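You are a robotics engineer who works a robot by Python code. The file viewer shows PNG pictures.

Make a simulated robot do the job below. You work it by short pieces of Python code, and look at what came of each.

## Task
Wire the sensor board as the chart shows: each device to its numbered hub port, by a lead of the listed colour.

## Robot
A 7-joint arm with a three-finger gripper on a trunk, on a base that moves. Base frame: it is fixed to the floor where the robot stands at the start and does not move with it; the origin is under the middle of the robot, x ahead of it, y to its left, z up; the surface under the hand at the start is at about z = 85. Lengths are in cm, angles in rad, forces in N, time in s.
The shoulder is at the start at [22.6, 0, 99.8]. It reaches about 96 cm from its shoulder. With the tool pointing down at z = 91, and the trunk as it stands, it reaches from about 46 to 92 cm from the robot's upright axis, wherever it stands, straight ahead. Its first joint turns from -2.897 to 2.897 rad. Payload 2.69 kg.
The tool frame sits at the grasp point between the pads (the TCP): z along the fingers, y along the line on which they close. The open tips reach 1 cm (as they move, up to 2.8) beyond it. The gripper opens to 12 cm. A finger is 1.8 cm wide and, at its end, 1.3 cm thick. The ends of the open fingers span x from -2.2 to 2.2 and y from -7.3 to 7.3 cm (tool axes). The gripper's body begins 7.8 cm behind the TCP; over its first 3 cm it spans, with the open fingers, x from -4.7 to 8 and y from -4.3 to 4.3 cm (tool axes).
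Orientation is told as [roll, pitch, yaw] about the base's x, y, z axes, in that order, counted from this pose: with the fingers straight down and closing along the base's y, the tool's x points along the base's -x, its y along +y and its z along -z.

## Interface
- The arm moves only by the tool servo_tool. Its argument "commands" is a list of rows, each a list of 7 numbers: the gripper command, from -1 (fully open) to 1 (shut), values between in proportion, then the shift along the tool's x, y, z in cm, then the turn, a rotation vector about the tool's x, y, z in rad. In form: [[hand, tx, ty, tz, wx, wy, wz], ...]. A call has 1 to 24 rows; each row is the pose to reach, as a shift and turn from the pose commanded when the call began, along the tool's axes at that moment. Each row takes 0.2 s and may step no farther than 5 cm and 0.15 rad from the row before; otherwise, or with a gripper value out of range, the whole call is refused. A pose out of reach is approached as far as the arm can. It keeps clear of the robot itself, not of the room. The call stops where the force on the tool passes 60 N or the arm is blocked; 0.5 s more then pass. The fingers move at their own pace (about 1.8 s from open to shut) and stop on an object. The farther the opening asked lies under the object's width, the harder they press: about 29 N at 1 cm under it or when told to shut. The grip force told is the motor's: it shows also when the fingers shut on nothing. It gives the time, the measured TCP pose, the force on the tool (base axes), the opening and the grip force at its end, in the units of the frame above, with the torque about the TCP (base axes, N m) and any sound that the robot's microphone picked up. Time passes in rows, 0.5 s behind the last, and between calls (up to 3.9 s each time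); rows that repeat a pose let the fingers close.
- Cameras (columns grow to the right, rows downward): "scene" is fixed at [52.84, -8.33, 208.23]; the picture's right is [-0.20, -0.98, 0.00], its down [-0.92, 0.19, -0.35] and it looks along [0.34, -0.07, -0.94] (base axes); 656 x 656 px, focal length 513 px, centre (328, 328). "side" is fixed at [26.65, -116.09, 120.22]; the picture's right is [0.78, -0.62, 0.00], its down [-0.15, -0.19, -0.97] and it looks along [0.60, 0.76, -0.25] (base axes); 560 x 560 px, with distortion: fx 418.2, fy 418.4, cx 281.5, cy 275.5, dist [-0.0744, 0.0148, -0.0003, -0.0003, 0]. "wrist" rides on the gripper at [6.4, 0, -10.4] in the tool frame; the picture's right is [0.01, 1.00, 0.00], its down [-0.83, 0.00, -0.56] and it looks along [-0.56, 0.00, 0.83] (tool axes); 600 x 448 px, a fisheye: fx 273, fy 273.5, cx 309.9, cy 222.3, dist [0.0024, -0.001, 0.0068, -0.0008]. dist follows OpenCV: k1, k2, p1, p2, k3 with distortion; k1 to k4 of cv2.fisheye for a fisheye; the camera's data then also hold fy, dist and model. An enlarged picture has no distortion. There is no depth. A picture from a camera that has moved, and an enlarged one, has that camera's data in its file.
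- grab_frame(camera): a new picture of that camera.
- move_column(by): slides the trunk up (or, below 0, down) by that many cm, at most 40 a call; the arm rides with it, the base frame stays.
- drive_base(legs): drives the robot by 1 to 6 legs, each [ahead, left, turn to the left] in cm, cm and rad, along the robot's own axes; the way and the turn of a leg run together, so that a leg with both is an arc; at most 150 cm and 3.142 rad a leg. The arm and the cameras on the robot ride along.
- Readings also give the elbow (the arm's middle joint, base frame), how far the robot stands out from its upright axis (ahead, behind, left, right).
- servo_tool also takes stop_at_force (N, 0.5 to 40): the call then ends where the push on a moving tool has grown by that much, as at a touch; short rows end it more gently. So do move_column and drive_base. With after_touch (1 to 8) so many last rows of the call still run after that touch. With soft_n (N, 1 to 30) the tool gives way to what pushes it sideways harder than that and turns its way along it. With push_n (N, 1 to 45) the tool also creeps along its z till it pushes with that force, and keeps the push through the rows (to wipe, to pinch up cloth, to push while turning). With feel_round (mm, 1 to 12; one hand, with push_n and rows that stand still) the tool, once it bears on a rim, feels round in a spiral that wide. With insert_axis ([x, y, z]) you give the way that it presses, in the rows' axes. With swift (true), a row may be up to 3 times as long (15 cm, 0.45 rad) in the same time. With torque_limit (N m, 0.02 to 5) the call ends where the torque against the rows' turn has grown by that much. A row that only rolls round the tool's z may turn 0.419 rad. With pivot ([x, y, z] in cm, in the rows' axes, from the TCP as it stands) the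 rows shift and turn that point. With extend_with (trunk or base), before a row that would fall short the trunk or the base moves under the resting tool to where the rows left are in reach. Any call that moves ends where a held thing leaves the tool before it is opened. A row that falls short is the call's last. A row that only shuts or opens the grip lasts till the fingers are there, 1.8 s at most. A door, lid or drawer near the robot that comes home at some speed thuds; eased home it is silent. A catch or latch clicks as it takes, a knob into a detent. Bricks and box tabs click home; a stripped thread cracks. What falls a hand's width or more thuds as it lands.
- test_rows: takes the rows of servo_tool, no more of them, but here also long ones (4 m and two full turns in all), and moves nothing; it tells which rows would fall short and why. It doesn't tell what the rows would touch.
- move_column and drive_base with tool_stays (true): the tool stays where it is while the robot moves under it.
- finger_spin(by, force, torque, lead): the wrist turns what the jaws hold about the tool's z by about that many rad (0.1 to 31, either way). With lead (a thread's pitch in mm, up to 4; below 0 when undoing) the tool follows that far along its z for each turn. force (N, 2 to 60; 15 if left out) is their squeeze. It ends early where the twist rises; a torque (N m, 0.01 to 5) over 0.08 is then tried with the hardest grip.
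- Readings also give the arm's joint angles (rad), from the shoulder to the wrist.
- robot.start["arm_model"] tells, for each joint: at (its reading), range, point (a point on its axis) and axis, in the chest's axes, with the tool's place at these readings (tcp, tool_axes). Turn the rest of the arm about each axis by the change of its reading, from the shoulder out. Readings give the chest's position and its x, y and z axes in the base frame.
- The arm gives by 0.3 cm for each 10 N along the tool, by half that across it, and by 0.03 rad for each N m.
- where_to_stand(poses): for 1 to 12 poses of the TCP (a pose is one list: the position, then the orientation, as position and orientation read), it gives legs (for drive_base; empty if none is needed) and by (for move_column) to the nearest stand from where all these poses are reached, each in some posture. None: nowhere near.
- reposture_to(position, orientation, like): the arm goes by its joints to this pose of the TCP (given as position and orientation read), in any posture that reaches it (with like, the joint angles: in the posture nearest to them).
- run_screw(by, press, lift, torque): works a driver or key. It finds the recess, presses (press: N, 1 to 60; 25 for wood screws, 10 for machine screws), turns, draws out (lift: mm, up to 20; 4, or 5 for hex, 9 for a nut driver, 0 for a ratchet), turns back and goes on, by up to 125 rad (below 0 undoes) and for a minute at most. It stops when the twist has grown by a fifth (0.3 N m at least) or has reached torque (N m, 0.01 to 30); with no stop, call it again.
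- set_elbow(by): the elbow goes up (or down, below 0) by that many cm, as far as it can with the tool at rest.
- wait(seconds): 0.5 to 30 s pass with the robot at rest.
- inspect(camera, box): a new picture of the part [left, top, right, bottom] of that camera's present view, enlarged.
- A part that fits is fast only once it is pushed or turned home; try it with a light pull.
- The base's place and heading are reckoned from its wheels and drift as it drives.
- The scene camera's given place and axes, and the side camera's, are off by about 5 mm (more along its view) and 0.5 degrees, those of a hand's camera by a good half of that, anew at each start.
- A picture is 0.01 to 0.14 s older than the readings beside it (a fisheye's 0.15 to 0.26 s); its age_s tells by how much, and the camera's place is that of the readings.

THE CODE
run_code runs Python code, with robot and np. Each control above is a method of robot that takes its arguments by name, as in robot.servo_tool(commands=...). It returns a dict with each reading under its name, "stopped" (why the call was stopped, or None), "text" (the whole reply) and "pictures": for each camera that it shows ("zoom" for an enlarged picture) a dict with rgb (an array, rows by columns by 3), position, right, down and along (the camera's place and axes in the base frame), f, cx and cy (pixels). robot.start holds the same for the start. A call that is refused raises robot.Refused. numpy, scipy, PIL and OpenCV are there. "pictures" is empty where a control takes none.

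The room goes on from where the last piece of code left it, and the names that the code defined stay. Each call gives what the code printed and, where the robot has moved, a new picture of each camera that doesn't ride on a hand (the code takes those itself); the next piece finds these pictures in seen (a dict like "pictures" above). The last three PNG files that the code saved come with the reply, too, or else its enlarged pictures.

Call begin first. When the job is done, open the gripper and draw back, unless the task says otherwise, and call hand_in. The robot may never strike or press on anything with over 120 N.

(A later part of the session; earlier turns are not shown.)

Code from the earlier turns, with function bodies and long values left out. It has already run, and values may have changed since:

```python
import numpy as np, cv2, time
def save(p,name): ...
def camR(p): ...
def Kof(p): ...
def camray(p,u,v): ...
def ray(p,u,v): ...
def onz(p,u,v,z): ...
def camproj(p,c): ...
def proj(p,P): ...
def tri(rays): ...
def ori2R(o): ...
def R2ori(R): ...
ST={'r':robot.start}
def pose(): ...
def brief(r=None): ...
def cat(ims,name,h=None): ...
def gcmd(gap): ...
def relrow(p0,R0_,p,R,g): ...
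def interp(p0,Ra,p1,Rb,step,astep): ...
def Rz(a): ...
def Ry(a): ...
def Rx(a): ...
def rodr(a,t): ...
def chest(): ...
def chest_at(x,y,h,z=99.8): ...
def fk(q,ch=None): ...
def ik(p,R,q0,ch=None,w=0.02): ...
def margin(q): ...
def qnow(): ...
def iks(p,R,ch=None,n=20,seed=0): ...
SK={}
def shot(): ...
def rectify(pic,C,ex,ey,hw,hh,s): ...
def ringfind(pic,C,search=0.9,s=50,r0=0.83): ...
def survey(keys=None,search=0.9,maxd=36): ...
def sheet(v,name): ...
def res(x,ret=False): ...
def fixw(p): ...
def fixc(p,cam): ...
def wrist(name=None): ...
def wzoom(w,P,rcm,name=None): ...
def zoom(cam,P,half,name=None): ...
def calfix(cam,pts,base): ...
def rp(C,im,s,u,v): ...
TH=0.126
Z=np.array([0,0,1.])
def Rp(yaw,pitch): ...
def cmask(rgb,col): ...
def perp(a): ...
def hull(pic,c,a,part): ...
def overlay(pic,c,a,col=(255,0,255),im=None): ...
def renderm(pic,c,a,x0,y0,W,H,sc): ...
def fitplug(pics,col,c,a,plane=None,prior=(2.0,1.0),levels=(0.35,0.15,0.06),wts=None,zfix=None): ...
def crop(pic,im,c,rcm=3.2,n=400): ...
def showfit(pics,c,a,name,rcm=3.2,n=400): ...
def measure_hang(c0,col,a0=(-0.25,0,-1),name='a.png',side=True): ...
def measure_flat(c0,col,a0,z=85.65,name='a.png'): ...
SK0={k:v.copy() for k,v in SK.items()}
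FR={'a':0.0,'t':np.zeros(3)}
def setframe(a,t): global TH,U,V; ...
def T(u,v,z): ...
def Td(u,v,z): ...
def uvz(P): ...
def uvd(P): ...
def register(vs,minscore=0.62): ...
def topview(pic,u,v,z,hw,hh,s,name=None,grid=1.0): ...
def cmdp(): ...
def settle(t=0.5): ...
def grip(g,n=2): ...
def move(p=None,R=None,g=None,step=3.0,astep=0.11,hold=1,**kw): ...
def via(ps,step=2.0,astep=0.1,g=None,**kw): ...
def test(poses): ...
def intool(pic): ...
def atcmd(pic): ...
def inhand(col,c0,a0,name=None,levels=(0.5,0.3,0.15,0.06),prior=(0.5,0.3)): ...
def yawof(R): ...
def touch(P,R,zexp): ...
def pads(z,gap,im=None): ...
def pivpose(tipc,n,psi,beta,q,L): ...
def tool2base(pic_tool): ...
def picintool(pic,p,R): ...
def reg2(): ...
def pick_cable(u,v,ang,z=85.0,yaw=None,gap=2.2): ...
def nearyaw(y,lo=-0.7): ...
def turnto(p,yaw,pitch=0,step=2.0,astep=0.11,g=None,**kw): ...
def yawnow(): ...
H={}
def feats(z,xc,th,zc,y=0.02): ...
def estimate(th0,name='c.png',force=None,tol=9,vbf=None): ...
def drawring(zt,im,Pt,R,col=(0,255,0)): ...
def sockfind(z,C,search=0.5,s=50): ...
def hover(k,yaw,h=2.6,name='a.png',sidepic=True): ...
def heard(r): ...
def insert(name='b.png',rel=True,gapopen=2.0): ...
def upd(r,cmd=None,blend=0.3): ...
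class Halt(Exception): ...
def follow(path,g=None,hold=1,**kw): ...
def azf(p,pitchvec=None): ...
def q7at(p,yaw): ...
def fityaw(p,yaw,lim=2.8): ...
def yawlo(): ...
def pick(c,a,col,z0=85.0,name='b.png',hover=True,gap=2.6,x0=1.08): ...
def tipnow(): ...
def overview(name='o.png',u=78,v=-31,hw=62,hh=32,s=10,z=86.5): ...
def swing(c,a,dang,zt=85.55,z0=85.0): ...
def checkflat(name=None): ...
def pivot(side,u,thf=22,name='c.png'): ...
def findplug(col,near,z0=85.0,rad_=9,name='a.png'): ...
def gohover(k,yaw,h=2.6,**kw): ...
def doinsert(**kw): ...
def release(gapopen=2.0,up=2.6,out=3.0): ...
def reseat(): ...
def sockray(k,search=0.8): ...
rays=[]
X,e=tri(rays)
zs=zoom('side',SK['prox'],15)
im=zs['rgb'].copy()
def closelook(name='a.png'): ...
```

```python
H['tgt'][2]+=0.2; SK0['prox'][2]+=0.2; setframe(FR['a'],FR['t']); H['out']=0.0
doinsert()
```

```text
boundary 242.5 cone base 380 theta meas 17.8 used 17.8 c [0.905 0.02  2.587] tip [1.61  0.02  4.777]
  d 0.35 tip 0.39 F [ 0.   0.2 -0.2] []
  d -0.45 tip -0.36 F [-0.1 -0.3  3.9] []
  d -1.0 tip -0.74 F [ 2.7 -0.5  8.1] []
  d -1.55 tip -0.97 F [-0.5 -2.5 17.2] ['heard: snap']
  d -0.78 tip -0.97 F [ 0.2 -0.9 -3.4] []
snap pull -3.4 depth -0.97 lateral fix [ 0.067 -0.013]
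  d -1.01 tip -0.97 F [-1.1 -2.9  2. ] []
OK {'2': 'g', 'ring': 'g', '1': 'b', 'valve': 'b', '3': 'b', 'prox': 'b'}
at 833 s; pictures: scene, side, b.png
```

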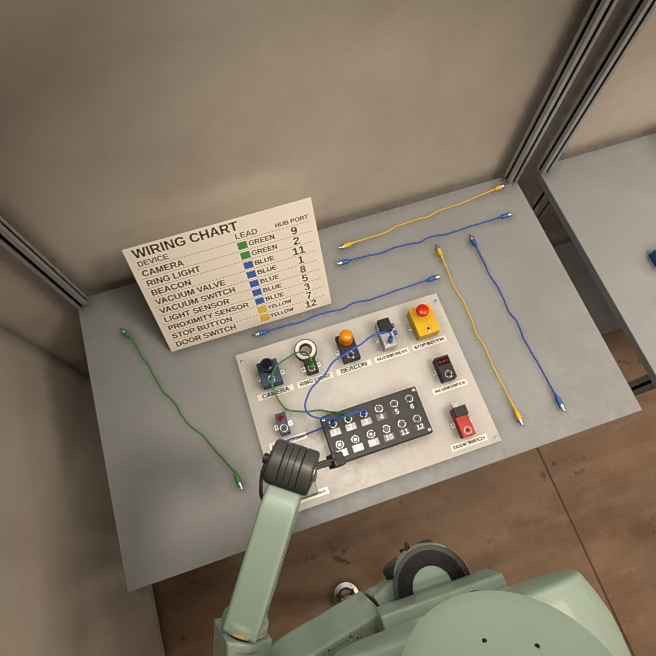

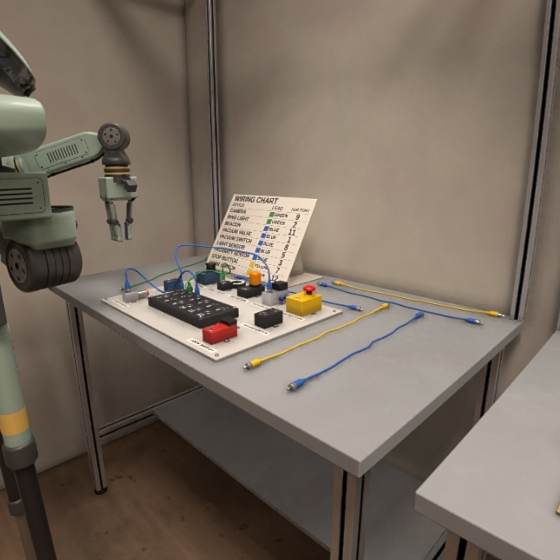

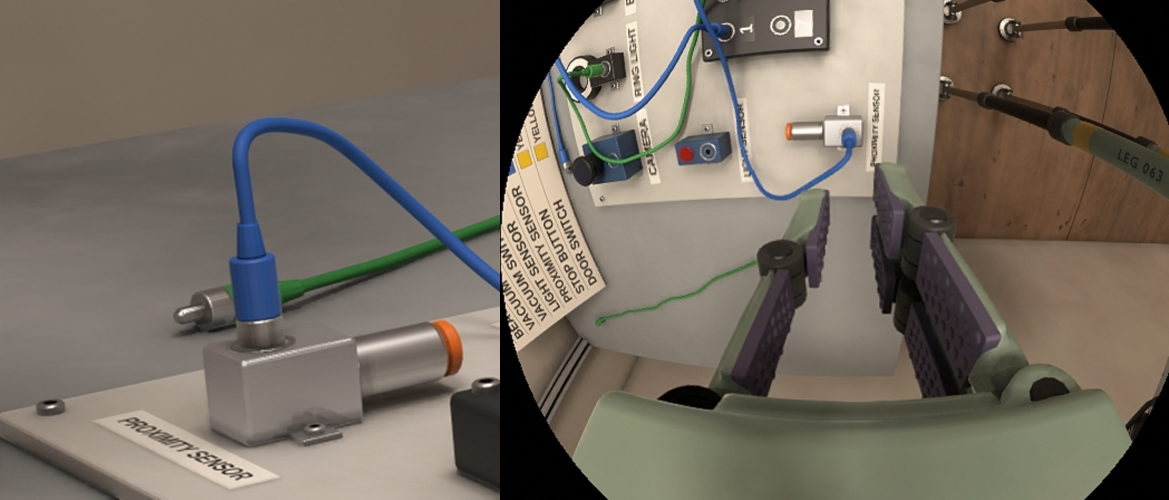

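```python
turnto(T(62,-25,109),1.0,0); turnto(T(68,-62,109),TH,0); print(qnow())
q=qnow(); like=q.copy(); like[4]-=np.pi; like[5]*=-1; like[6]-=np.pi; print(like, np.linalg.norm(fk(like)[0]-pose()[0]))
p,R=pose()
r=upd(robot.reposture_to(position=list(map(float,p)),orientation=list(map(float,R2ori(R))),like=list(map(float,like)))); print(r['text'])
```

```text
[-0.122  2.059  1.253  1.583  1.061  1.847  1.503]
[-0.122  2.059  1.253  1.583 -2.081 -1.847 -1.639] 0.20087113248413493
t: 845.0
position: [75.3, -52.25, 109.16]
orientation: [0.0, -0.007, 0.138]
force: [0.4, 0.5, -0.1]
torque: [-0.03, 0.02, 0.01]
finger_gap: 1.96
gripper_force: 0.0
joint angles: [-0.112, 2.03, 1.225, 1.583, -2.053, -1.874, -1.66]
elbow: [70.7, -18.78, 120.29]
trunk travel left (down, up): [-60.9, 0.4]
robot x, y, heading: [16.32, -24.71, 0.101]
stands out: [63.0, 30.6, 30.6, 38.1]
chest position: [28.81, -23.14, 103.26]
chest axes: [[0.9944, 0.1058, 0.0001], [-0.1058, 0.9944, 0.0], [-0.0001, 0.0, 1.0]]
at 845 s; pictures: scene, side
```

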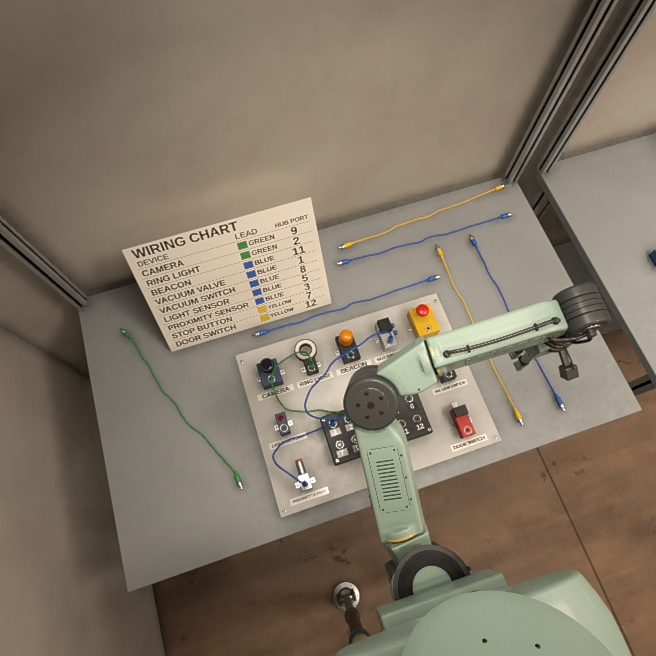

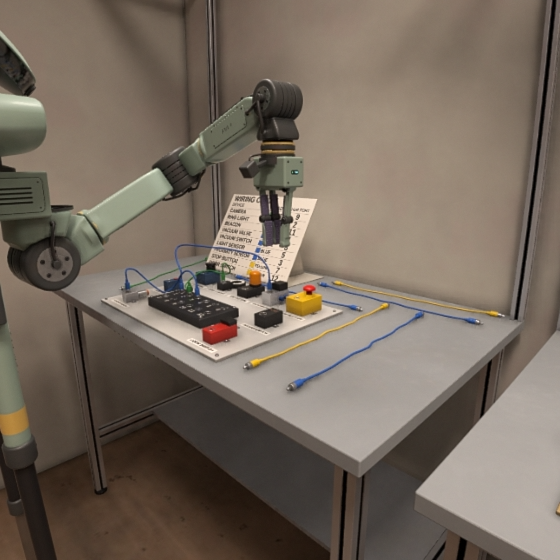

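```python
lib18=r'''
Q7C=-0.08
def q7at(p,yaw): return Q7C+azf(p)-yaw
def fityaw(p,yaw,lim=2.8):
    y=nearyaw(yaw,Q7C+azf(p)-np.pi); q=q7at(p,y)
    return y+(q-np.clip(q,-lim,lim)), y
def yawlo():
    r=ST['r']; p,R=cmdp(); d=p-23.5*R[:,2]-np.array(r['elbow'])
    return Q7C+np.arctan2(d[1],d[0])-qnow()[6]-np.pi
YR=lambda: TH-np.pi/2
YL=lambda: TH+np.pi/2
'''
open('lib18.py','w').write(lib18); exec(lib18)
src=open('lib15.py').read().replace("yaw=nearyaw(yawof(Rq),0);","yaw=YL() if side=='L' else YR();"); open('lib15.py','w').write(src); exec(src)
print(yawnow())
turnto(T(59,-66,97),TH,0,g=gcmd(5)); settle(); c,a=findplug('y',T(57.8,-65,0),rad_=5)
pick(c,a,'y'); grip(1,2)
turnto(T(56,-67,101),-0.5,step=1.2); turnto(T(60,-66,97),YR(),step=1.2); settle(); checkflat('c.png'); print(qnow())
```

```text
0.1379999999999999
found [ 58.342 -64.636  85.649] [-1.    -0.015 -0.002] [0.95]
flat [ 58.455 -64.556  85.65 ] [-1.    -0.014 -0.004] [0.93]
zq 2.2 gap 1.28 gf 7.9 [0.11, 0.2, -0.19] yaw off 0.0
in hand [1.001 0.014 2.202] [ 1.    -0.012  0.   ] [0.94] gap 1.28
check [0.987 0.005 2.202] [ 0.999 -0.036  0.   ] [0.92] gap 1.28
[ 0.017  1.813  1.295  1.854 -1.887 -1.758 -0.391]
at 863 s; pictures: scene, side, a.png, b.png, c.png
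```

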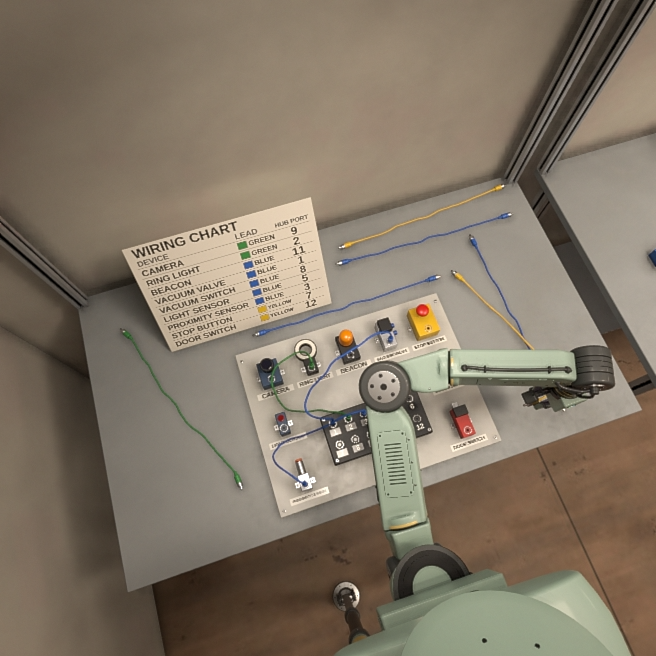

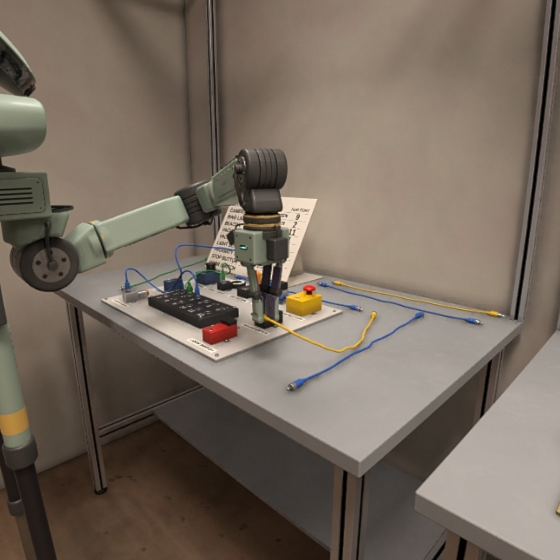

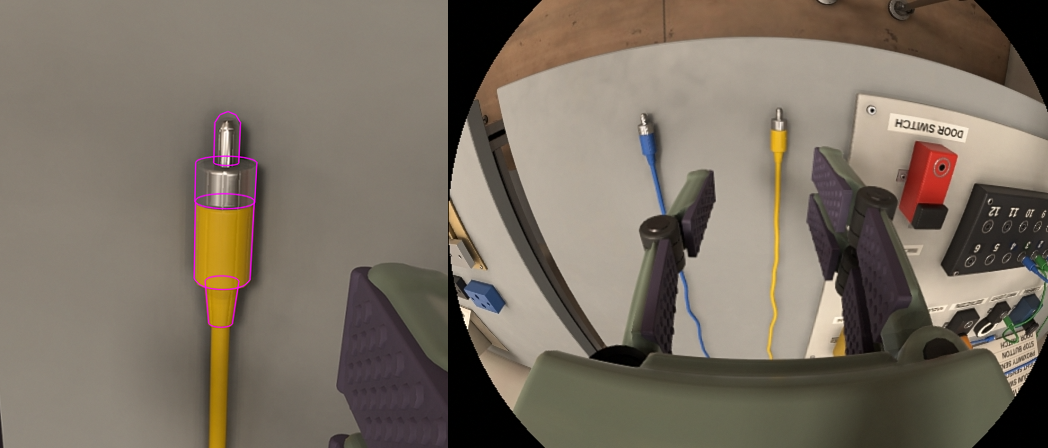

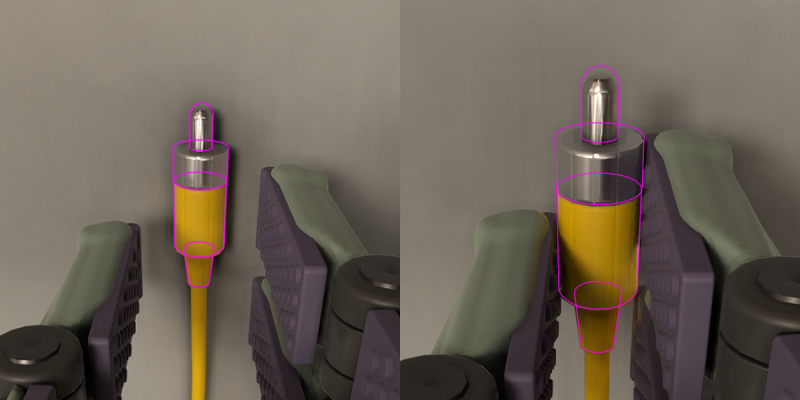

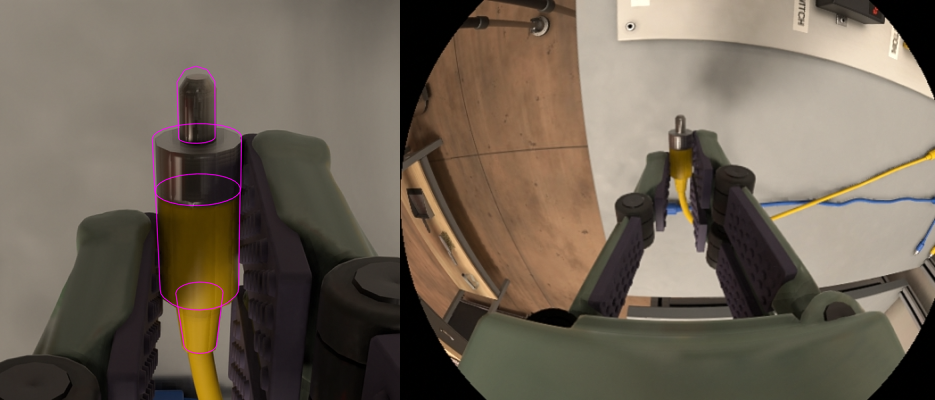

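```python
z=pivot('R',62,thf=20); print(qnow())
turnto(T(62,-58,99),-0.9,0,step=1.2); turnto(T(65,-42,99),TH,0,step=1.2)
gohover('12',TH)
```

```text
check [0.983 0.01  2.202] [ 1.    -0.031  0.   ] [0.94] gap 1.28
pivot F [1.3, -6.5, 1.6] [-0.4, -3.6, -0.5]
gap 1.28 16.7
boundary 261.5 cone base 406 theta meas 19.7 used 19.7 c [0.794 0.02  2.326] tip [1.569 0.02  4.492]
[-0.387  1.597  1.204  2.241 -1.709 -1.508 -0.333]
boundary 259.5 cone base 407 theta meas 21.2 used 21.2 c [0.817 0.02  2.325] tip [1.648 0.02  4.47 ]
socket 12 offset [0.003 0.02 ] score 0.9
t 888.9 p [70.04, -31.87, 95.57] o [-0.004, -0.367, 0.13] F [0.1, -0.2, -0.3] T [0.01, -0.01, -0.01] gap 1.28 gf 16.4 stop None
[-0.86   1.925  1.122  2.513 -1.772 -1.59  -1.751]
at 889 s; pictures: scene, side, b2.png, c.png, a.png
```

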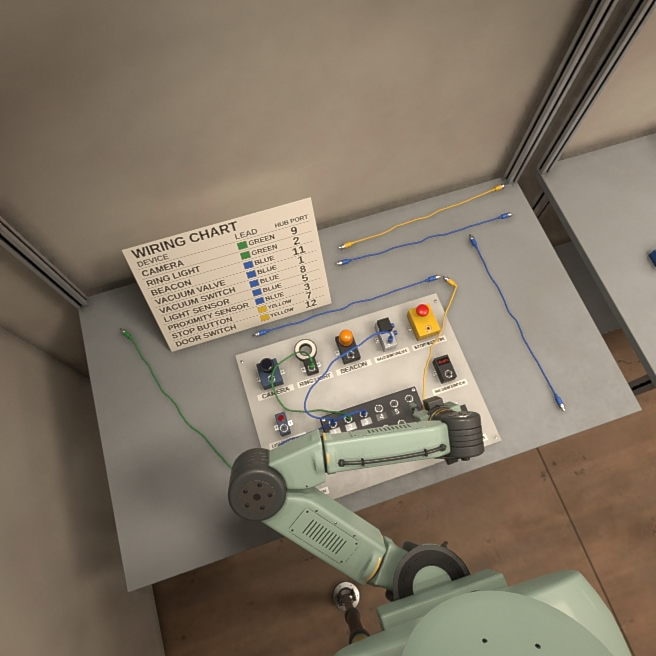

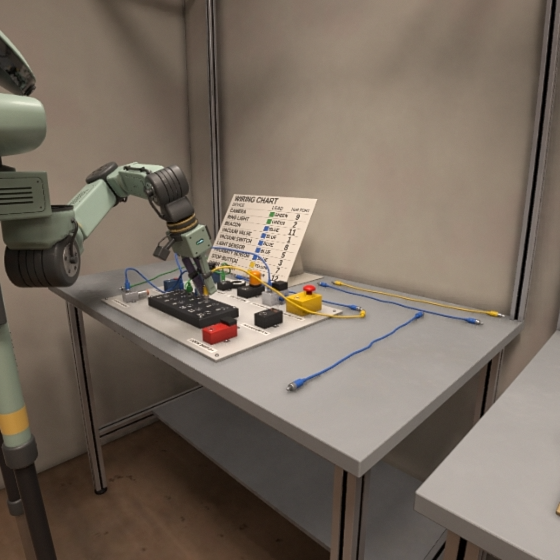

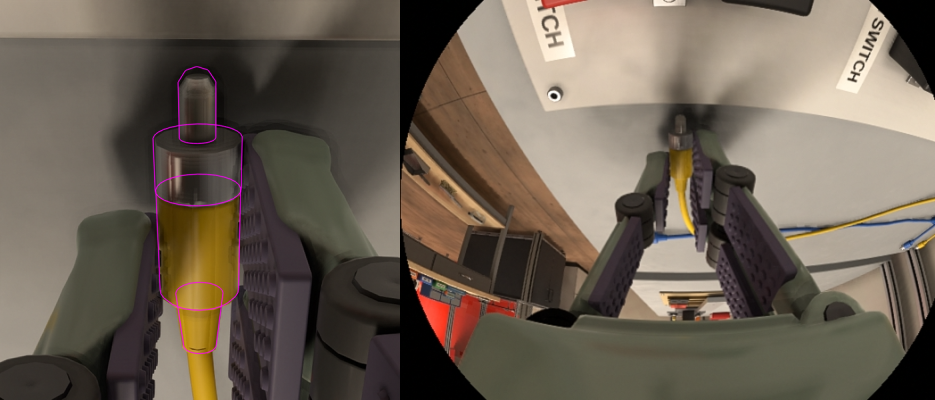

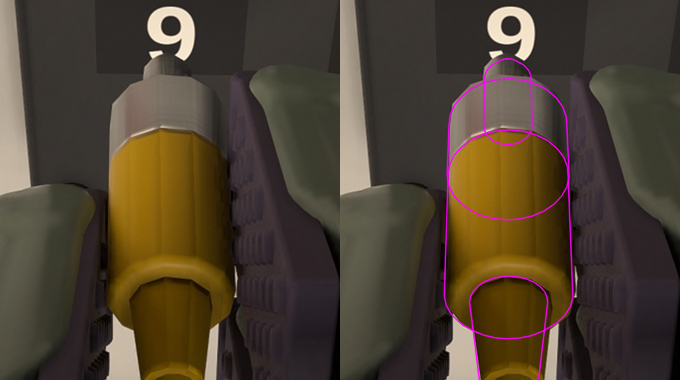

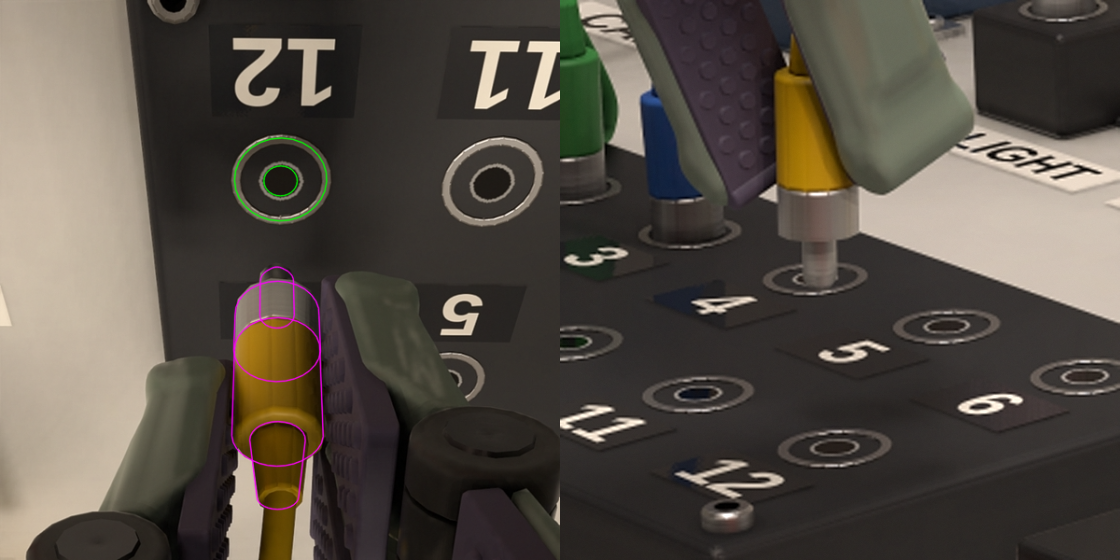

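```python
H['out']=2.0
if doinsert():
    turnto(T(70,-60,108),-0.5,0,step=1.5); turnto(T(88,-66,100),-0.9,0,g=gcmd(6)); settle(); w=wrist(); z=wzoom(w,T(95,-62,85.5),10); cat([w,topview(z,94,-62,85.6,9,9,28)],'a.png')
```

```text
boundary 259.5 cone base 407 theta meas 21.2 used 21.2 c [0.817 0.02  2.325] tip [1.648 0.02  4.47 ]
  d 0.35 tip 0.4 F [-0.1  0.2 -0.3] []
  d -0.45 tip -0.34 F [ 3.  -0.3  2.3] []
  d -0.45 tip -0.35 F [1.2 0.5 0.2] []
  d -1.0 tip -0.62 F [1.2 0.2 8.8] []
  d -1.55 tip -1.27 F [-0.6  2.7  8.5] ['heard: snap']
  d -1.9 tip -1.27 F [-0.8  1.5 17.1] []
  d -1.13 tip -1.26 F [ 0.5 -1.9 -0.2] []
  d -1.03 tip -1.26 F [-0.8 -0.4 -3.2] []
snap pull -3.2 depth -1.27 lateral fix [0.063 0.053]
  d -1.26 tip -1.25 F [-0.7  0.2  1.8] []
OK {'2': 'g', 'ring': 'g', '1': 'b', 'valve': 'b', '3': 'b', 'prox': 'b', '12': 'y'}
at 917 s; pictures: scene, side, b.png, a.png
```

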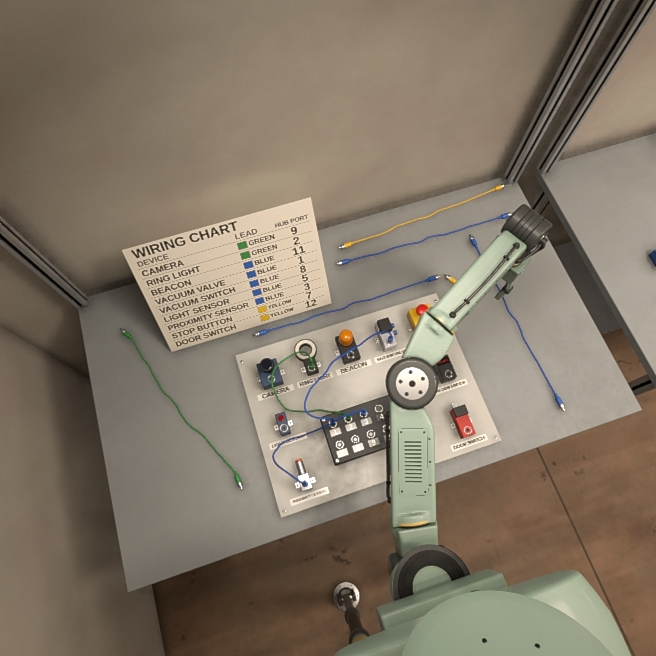

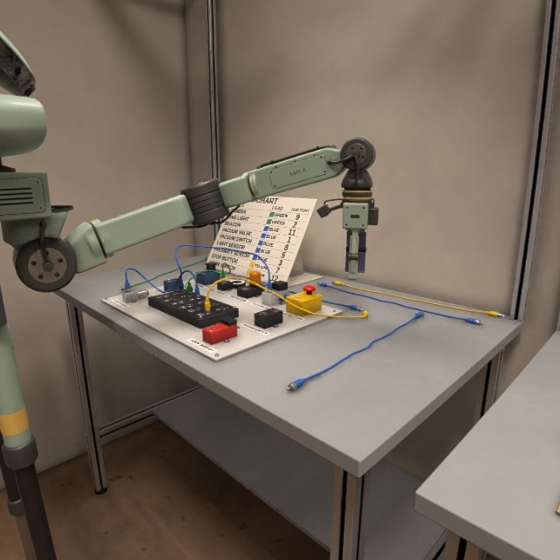

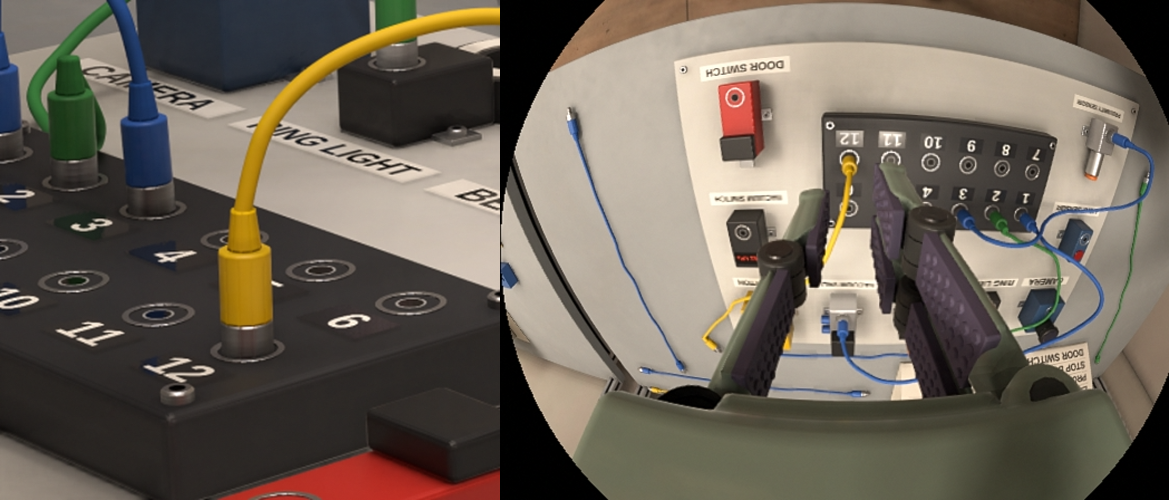

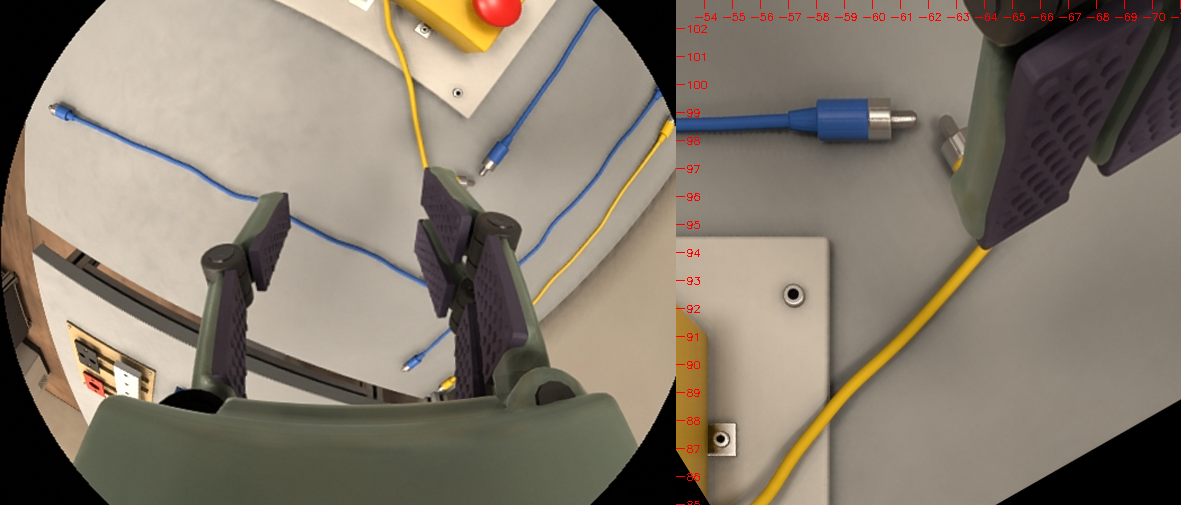

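```python
turnto(T(90,-60,97),-2.5,0); settle(); c,a=findplug('y',T(96.7,-63.4,0),rad_=5)
y,_=fityaw(c,np.arctan2(-a[1],-a[0])); Rg=Rp(y,0); Pg=c-Rg[:,0]*1.05; print(y)
t=test([(np.array([Pg[0],Pg[1],95]),Rg),(np.array([Pg[0],Pg[1],87.9]),Rg)])['text']; print(t)
```

```text
found [ 96.84  -63.778  85.65 ] [ 0.877  0.481 -0.002] [0.85]
-2.5094101036898095
every row is in reach
at 920 s; pictures: scene, side, a.png
```

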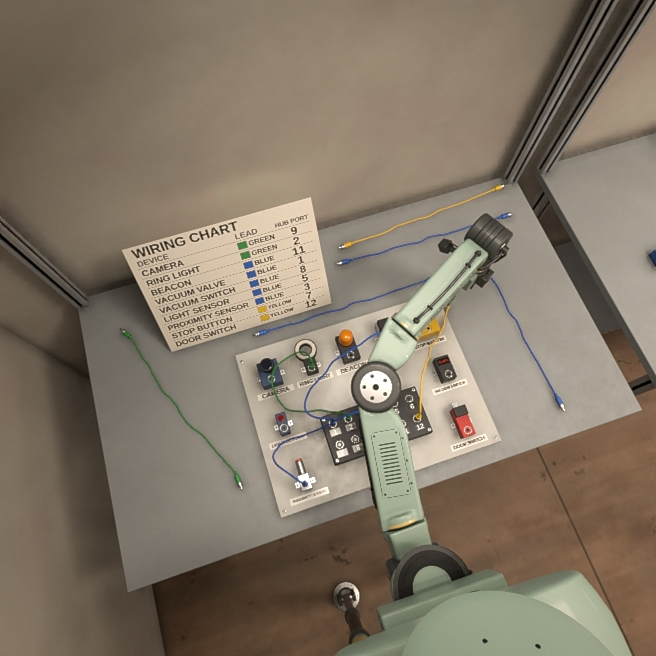

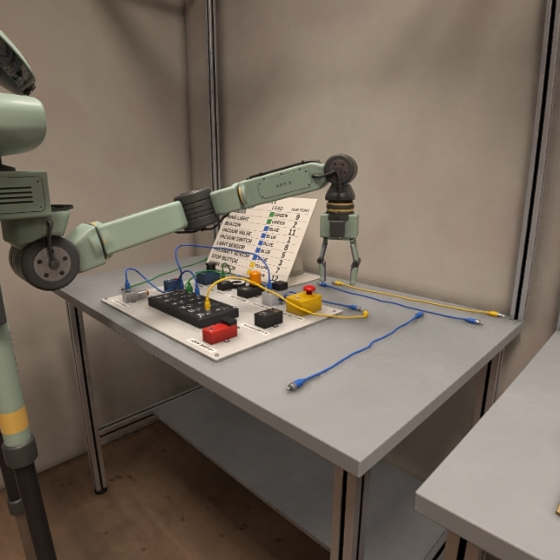

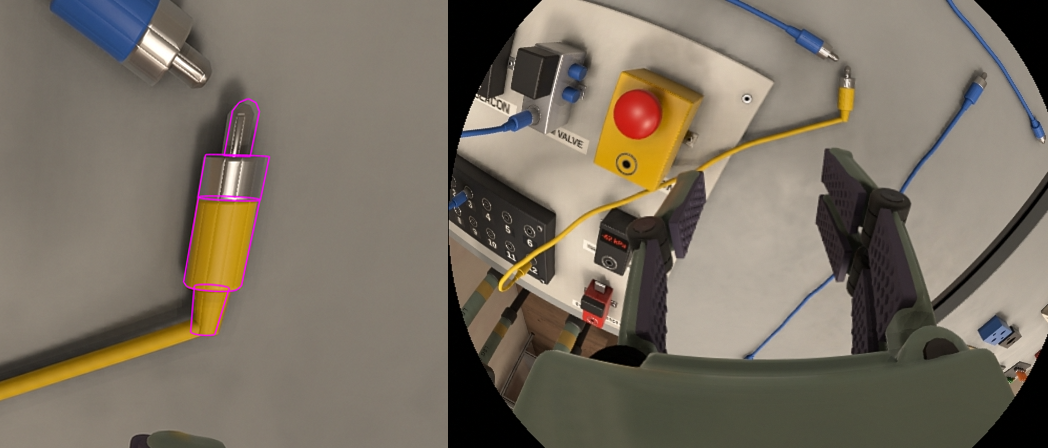

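```python
pick(c,a,'y',gap=2.4); grip(1,2); y=yawnow()
turnto(T(88,-64,98),y,step=1.2); turnto(T(72,-68,102),YR(),step=1.2); turnto(T(61,-66,96),YR(),step=1.2); settle(); checkflat('c.png')
```

```text
SHORT t: 921.9
position: [103.08, -50.72, 96.95]
orientation: [-0.001, -0.002, -2.507]
force: [-0.3, -0.2, 0.1]
torque: [0.0, 0.02, 0.03]
finger_gap: 2.38
gripper_force: 0.0
joint angles: [0.422, 1.798, 1.412, 0.197, -1.461, -1.824, 1.988]
elbow: [70.67, -36.3, 111.78]
out of reach, approached as far as the arm can: row 4 (row 4: the arm is stretched; short by 0.4 cm and 0.0 rad)
joints allow a turn about the tool's z of: [1.047, -5.061]
trunk travel left (down, up): [-60.9, 0.4]
robot x, y, heading: [16.32, -24.71, 0.101]
stands out: [91.5, 30.6, 30.6, 40.2]
chest position: [28.79, -23.26, 103.3]
chest axes: [[0.9944, 0.1059, 0.0], [-0.1059, 0.9944, 0.0001], [0.0, -0.0001, 1.0]]
Traceback (most recent call last):
  File "code91", line 2, in <module>
    pick(c,a,'y',gap=2.4); grip(1,2); y=yawnow()
    ~~~~^^^^^^^^^^^^^^^^^
Halt: short
at 922 s; pictures: scene, side
```

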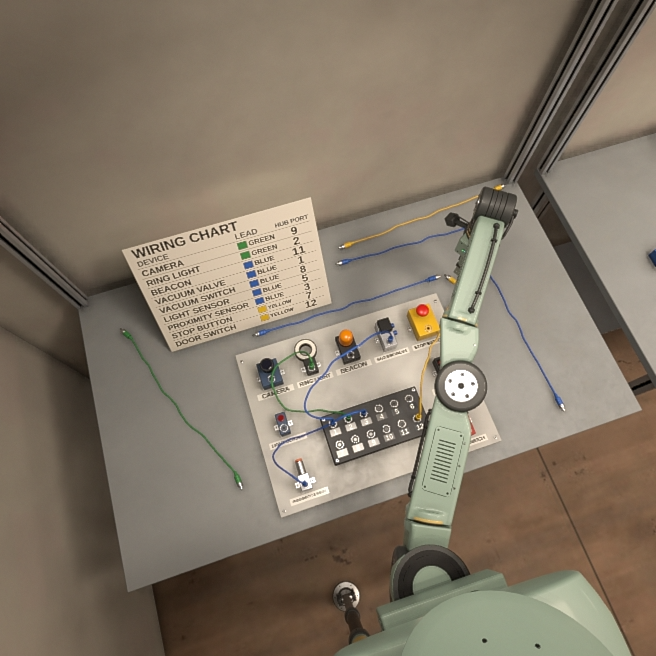

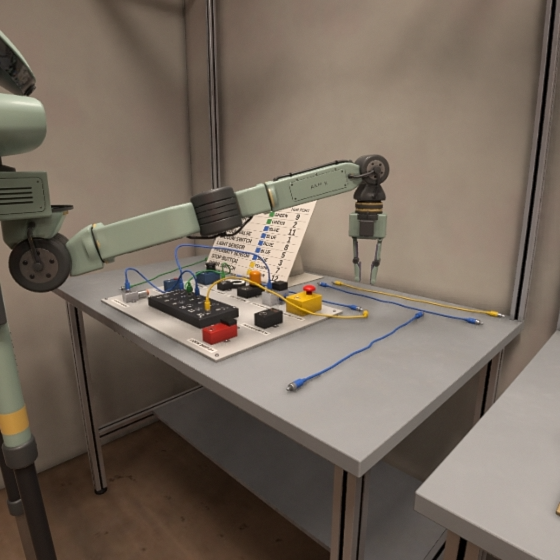

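```python
move([Pg[0]-0.8,Pg[1]+0.4,94],Rg,step=1.0); move([Pg[0],Pg[1],90.2],Rg,step=1.0); settle()
pick(c,a,'y',gap=2.4,hover=False); grip(1,2); y=yawnow()
turnto(T(88,-64,97),y,step=1.2); turnto(T(72,-68,102),YR(),step=1.2); turnto(T(61,-66,96),YR(),step=1.2); settle(); checkflat('c.png')
```

```text
flat [ 96.93  -63.716  85.651] [ 0.874  0.487 -0.005] [0.85]
zq 2.27 gap 1.3 gf 7.9 [-0.12, -0.08, -0.09] yaw off 0.0
in hand [1.135 0.01  2.267] [ 1.    -0.009  0.   ] [0.84] gap 1.3
check [1.127 0.011 2.267] [ 0.999 -0.04   0.   ] [0.86] gap 1.3
at 939 s; pictures: scene, side, b.png, c.png
```

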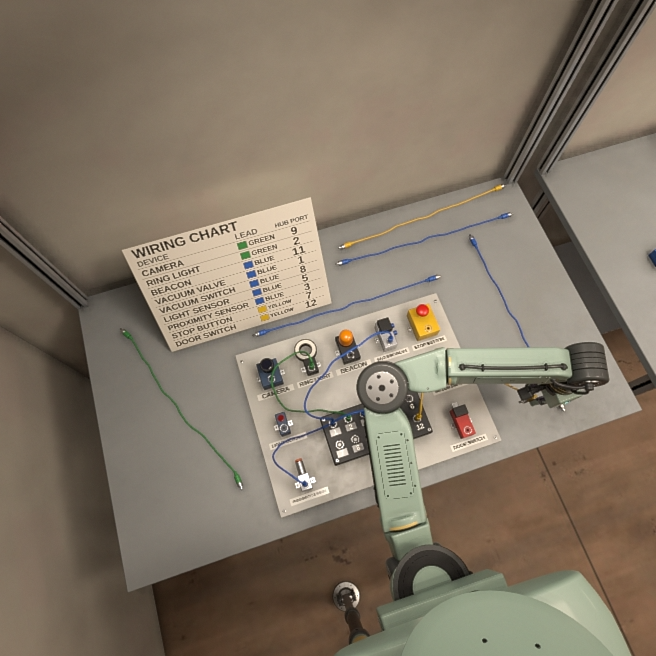

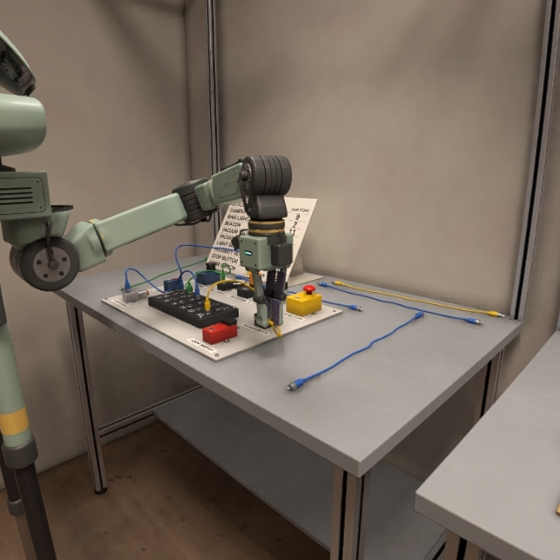

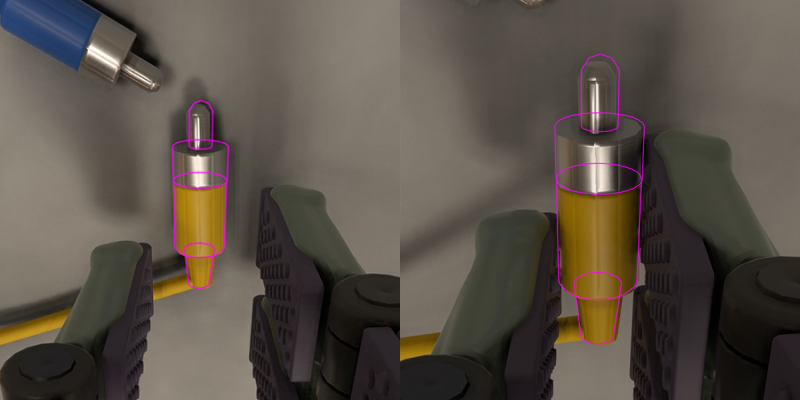

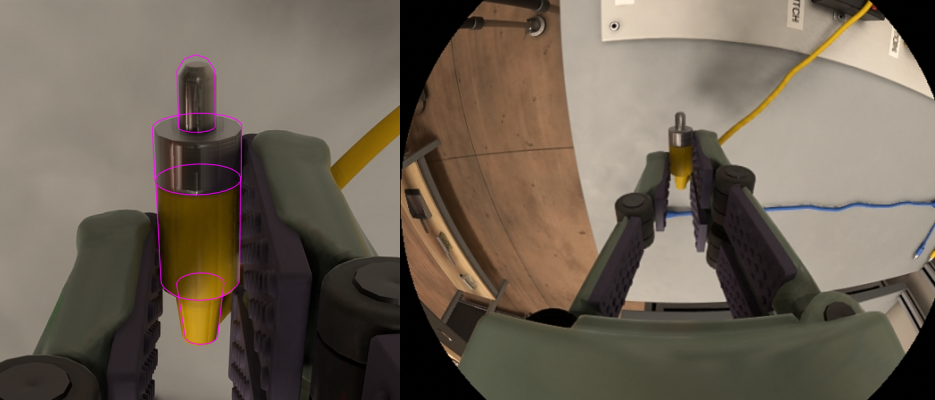

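```python
z=pivot('R',60,thf=18); print(qnow())
turnto(T(58,-60,100),YR(),0,step=1.2); turnto(T(56,-53,100),TH-np.pi,0,step=1.0,astep=0.08)
gohover('door',TH-np.pi)
```

```text
check [1.123 0.007 2.267] [ 0.999 -0.048  0.   ] [0.85] gap 1.3
pivot F [0.0, -4.9, 1.1] [0.0, -1.9, -0.9]
gap 1.3 16.2
boundary 250.5 cone base 386 theta meas 16.6 used 16.6 c [0.84  0.02  2.528] tip [1.495 0.02  4.733]
[-0.374  1.667  1.229  2.271 -1.742 -1.471 -0.393]
boundary 250.5 cone base 378 theta meas 13.1 used 13.1 c [0.841 0.02  2.532] tip [1.361 0.02  4.773]
socket door offset [0.102 0.007] score 0.86
t 965.2 p [64.93, -42.51, 96.29] o [0.003, -0.231, -3.016] F [-0.3, -1.1, 0.4] T [0.04, 0.0, 0.01] gap 1.3 gf 15.9 stop None
[-0.44   1.724  1.203  2.159 -2.135 -1.721  1.295]
at 965 s; pictures: scene, side, b2.png, c.png, a.png
```

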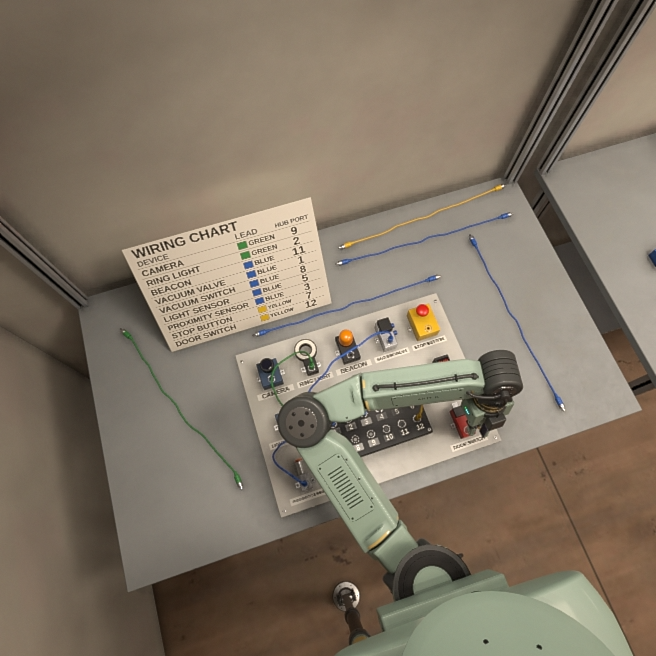

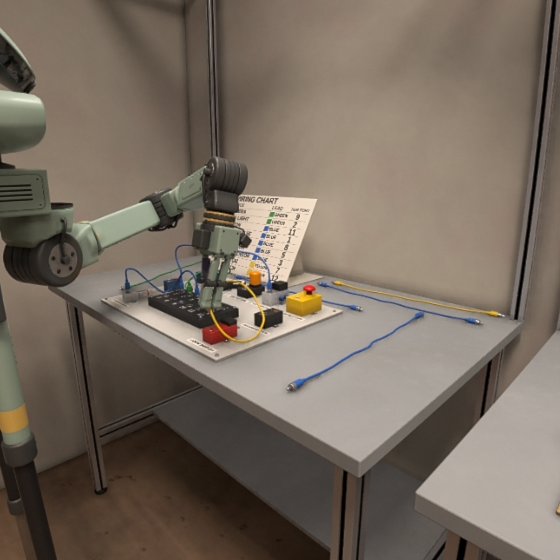

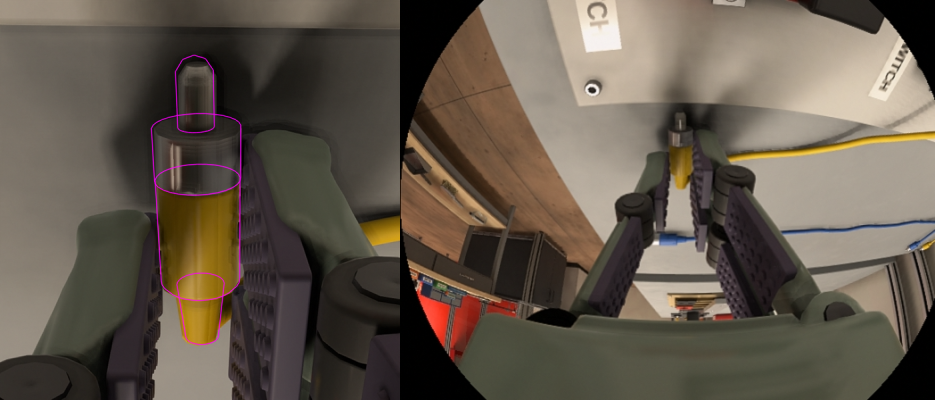

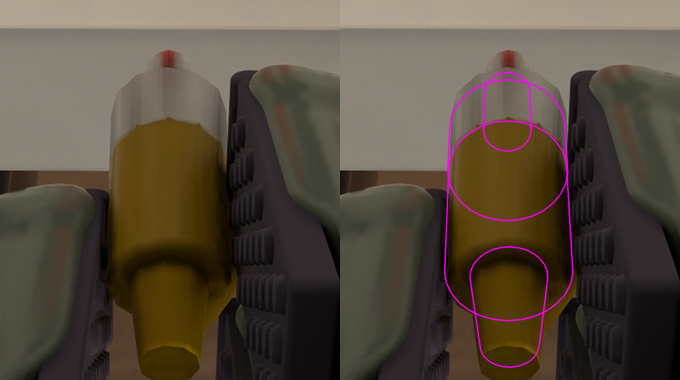

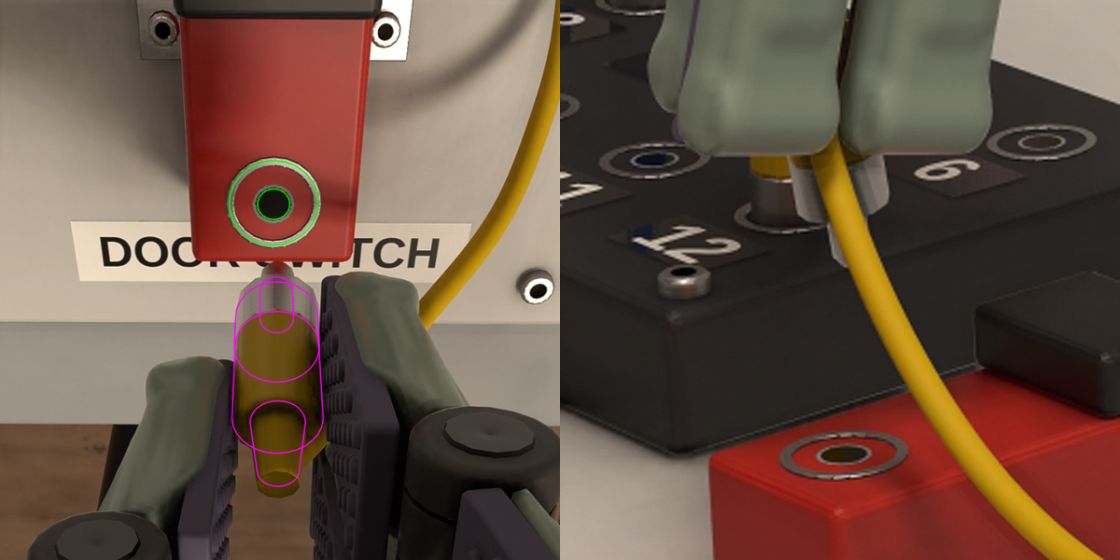

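```python
src=open('lib12.py').read()
src=src.replace("g=np.r_[0,0,I[4:]-I[:-4],0,0]; a0=int(vb+85); ve=a0+int(np.argmin(g[a0:a0+75]))","g=I-cv2.GaussianBlur(I[:,None],(0,0),7)[:,0]; a0=int(vb+90); ve=a0+int(np.argmin(g[a0:a0+72]))-1.5")
open('lib12.py','w').write(src); exec(src)
estimate(18,tol=7); hover('door',TH-np.pi)
```

```text
boundary 249.5 cone base 387.5 theta meas 17.7 used 17.7 c [0.851 0.02  2.527] tip [1.551 0.02  4.717]
socket door offset [0.09  0.069] score 0.85
at 967 s; pictures: scene, side, c.png, a.png
```

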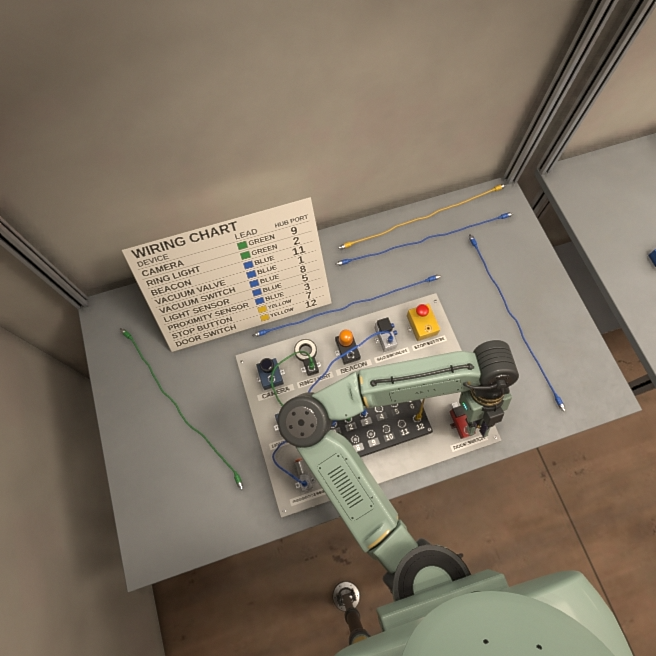

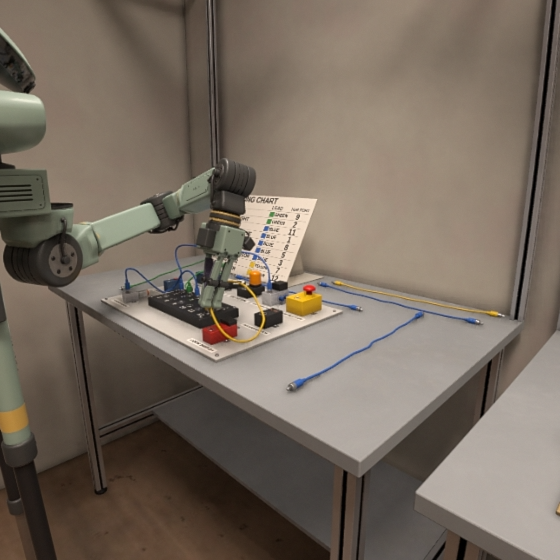

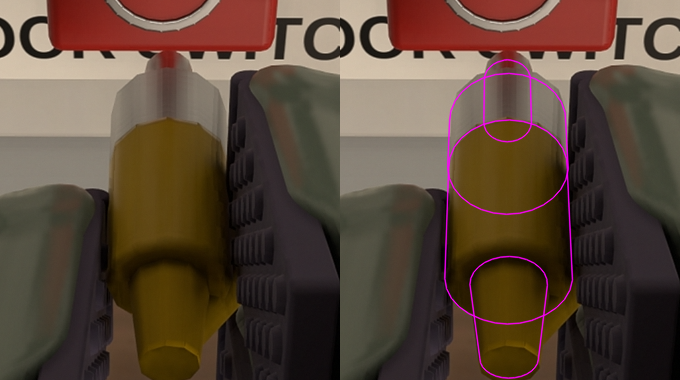

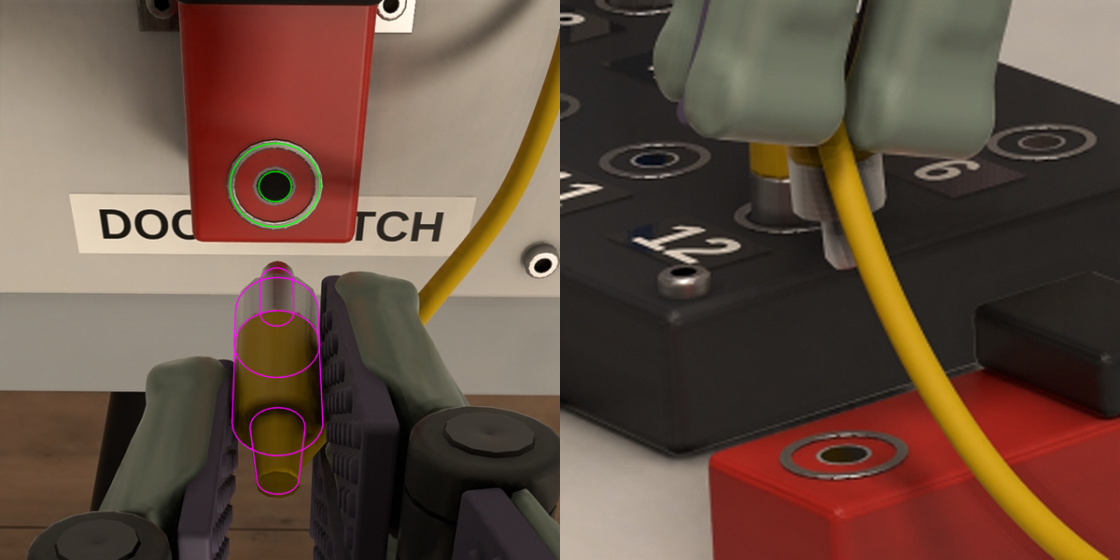

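```python
H['out']=0.0
if doinsert():
    turnto(T(60,-75,103),-1.0,0,step=1.5); turnto(T(60,-76,97),TH,0,g=gcmd(5)); settle()
    overview('o.png',hw=36,hh=24,u=76,v=-36,s=14); c,a=findplug('b',T(58.3,-76.3,0),rad_=5)
```

```text
boundary 249.5 cone base 386.5 theta meas 17.2 used 17.2 c [0.851 0.02  2.527] tip [1.533 0.02  4.724]
  d 0.35 tip 0.35 F [-0.3 -0.1 -0.2] []
  d -0.45 tip -0.3 F [-1.  -0.2  2.4] []
  d -1.0 tip -0.62 F [0.8 0.4 9.6] []
  d -1.55 tip -1.04 F [-0.1  0.8 10.2] ['heard: snap']
  d -1.88 tip -1.05 F [-2.   1.5 20.8] []
  d -0.97 tip -1.05 F [-0.4  0.2 -3.2] []
snap pull -3.2 depth -1.05 lateral fix [0. 0.]
  d -1.2 tip -1.05 F [-2.2  0.9  1.9] []
OK {'2': 'g', 'ring': 'g', '1': 'b', 'valve': 'b', '3': 'b', 'prox': 'b', '12': 'y', 'door': 'y'}
found [ 58.387 -75.489  85.649] [-0.999 -0.041 -0.001] [0.95]
at 993 s; pictures: scene, side, b.png, o.png, a.png
```

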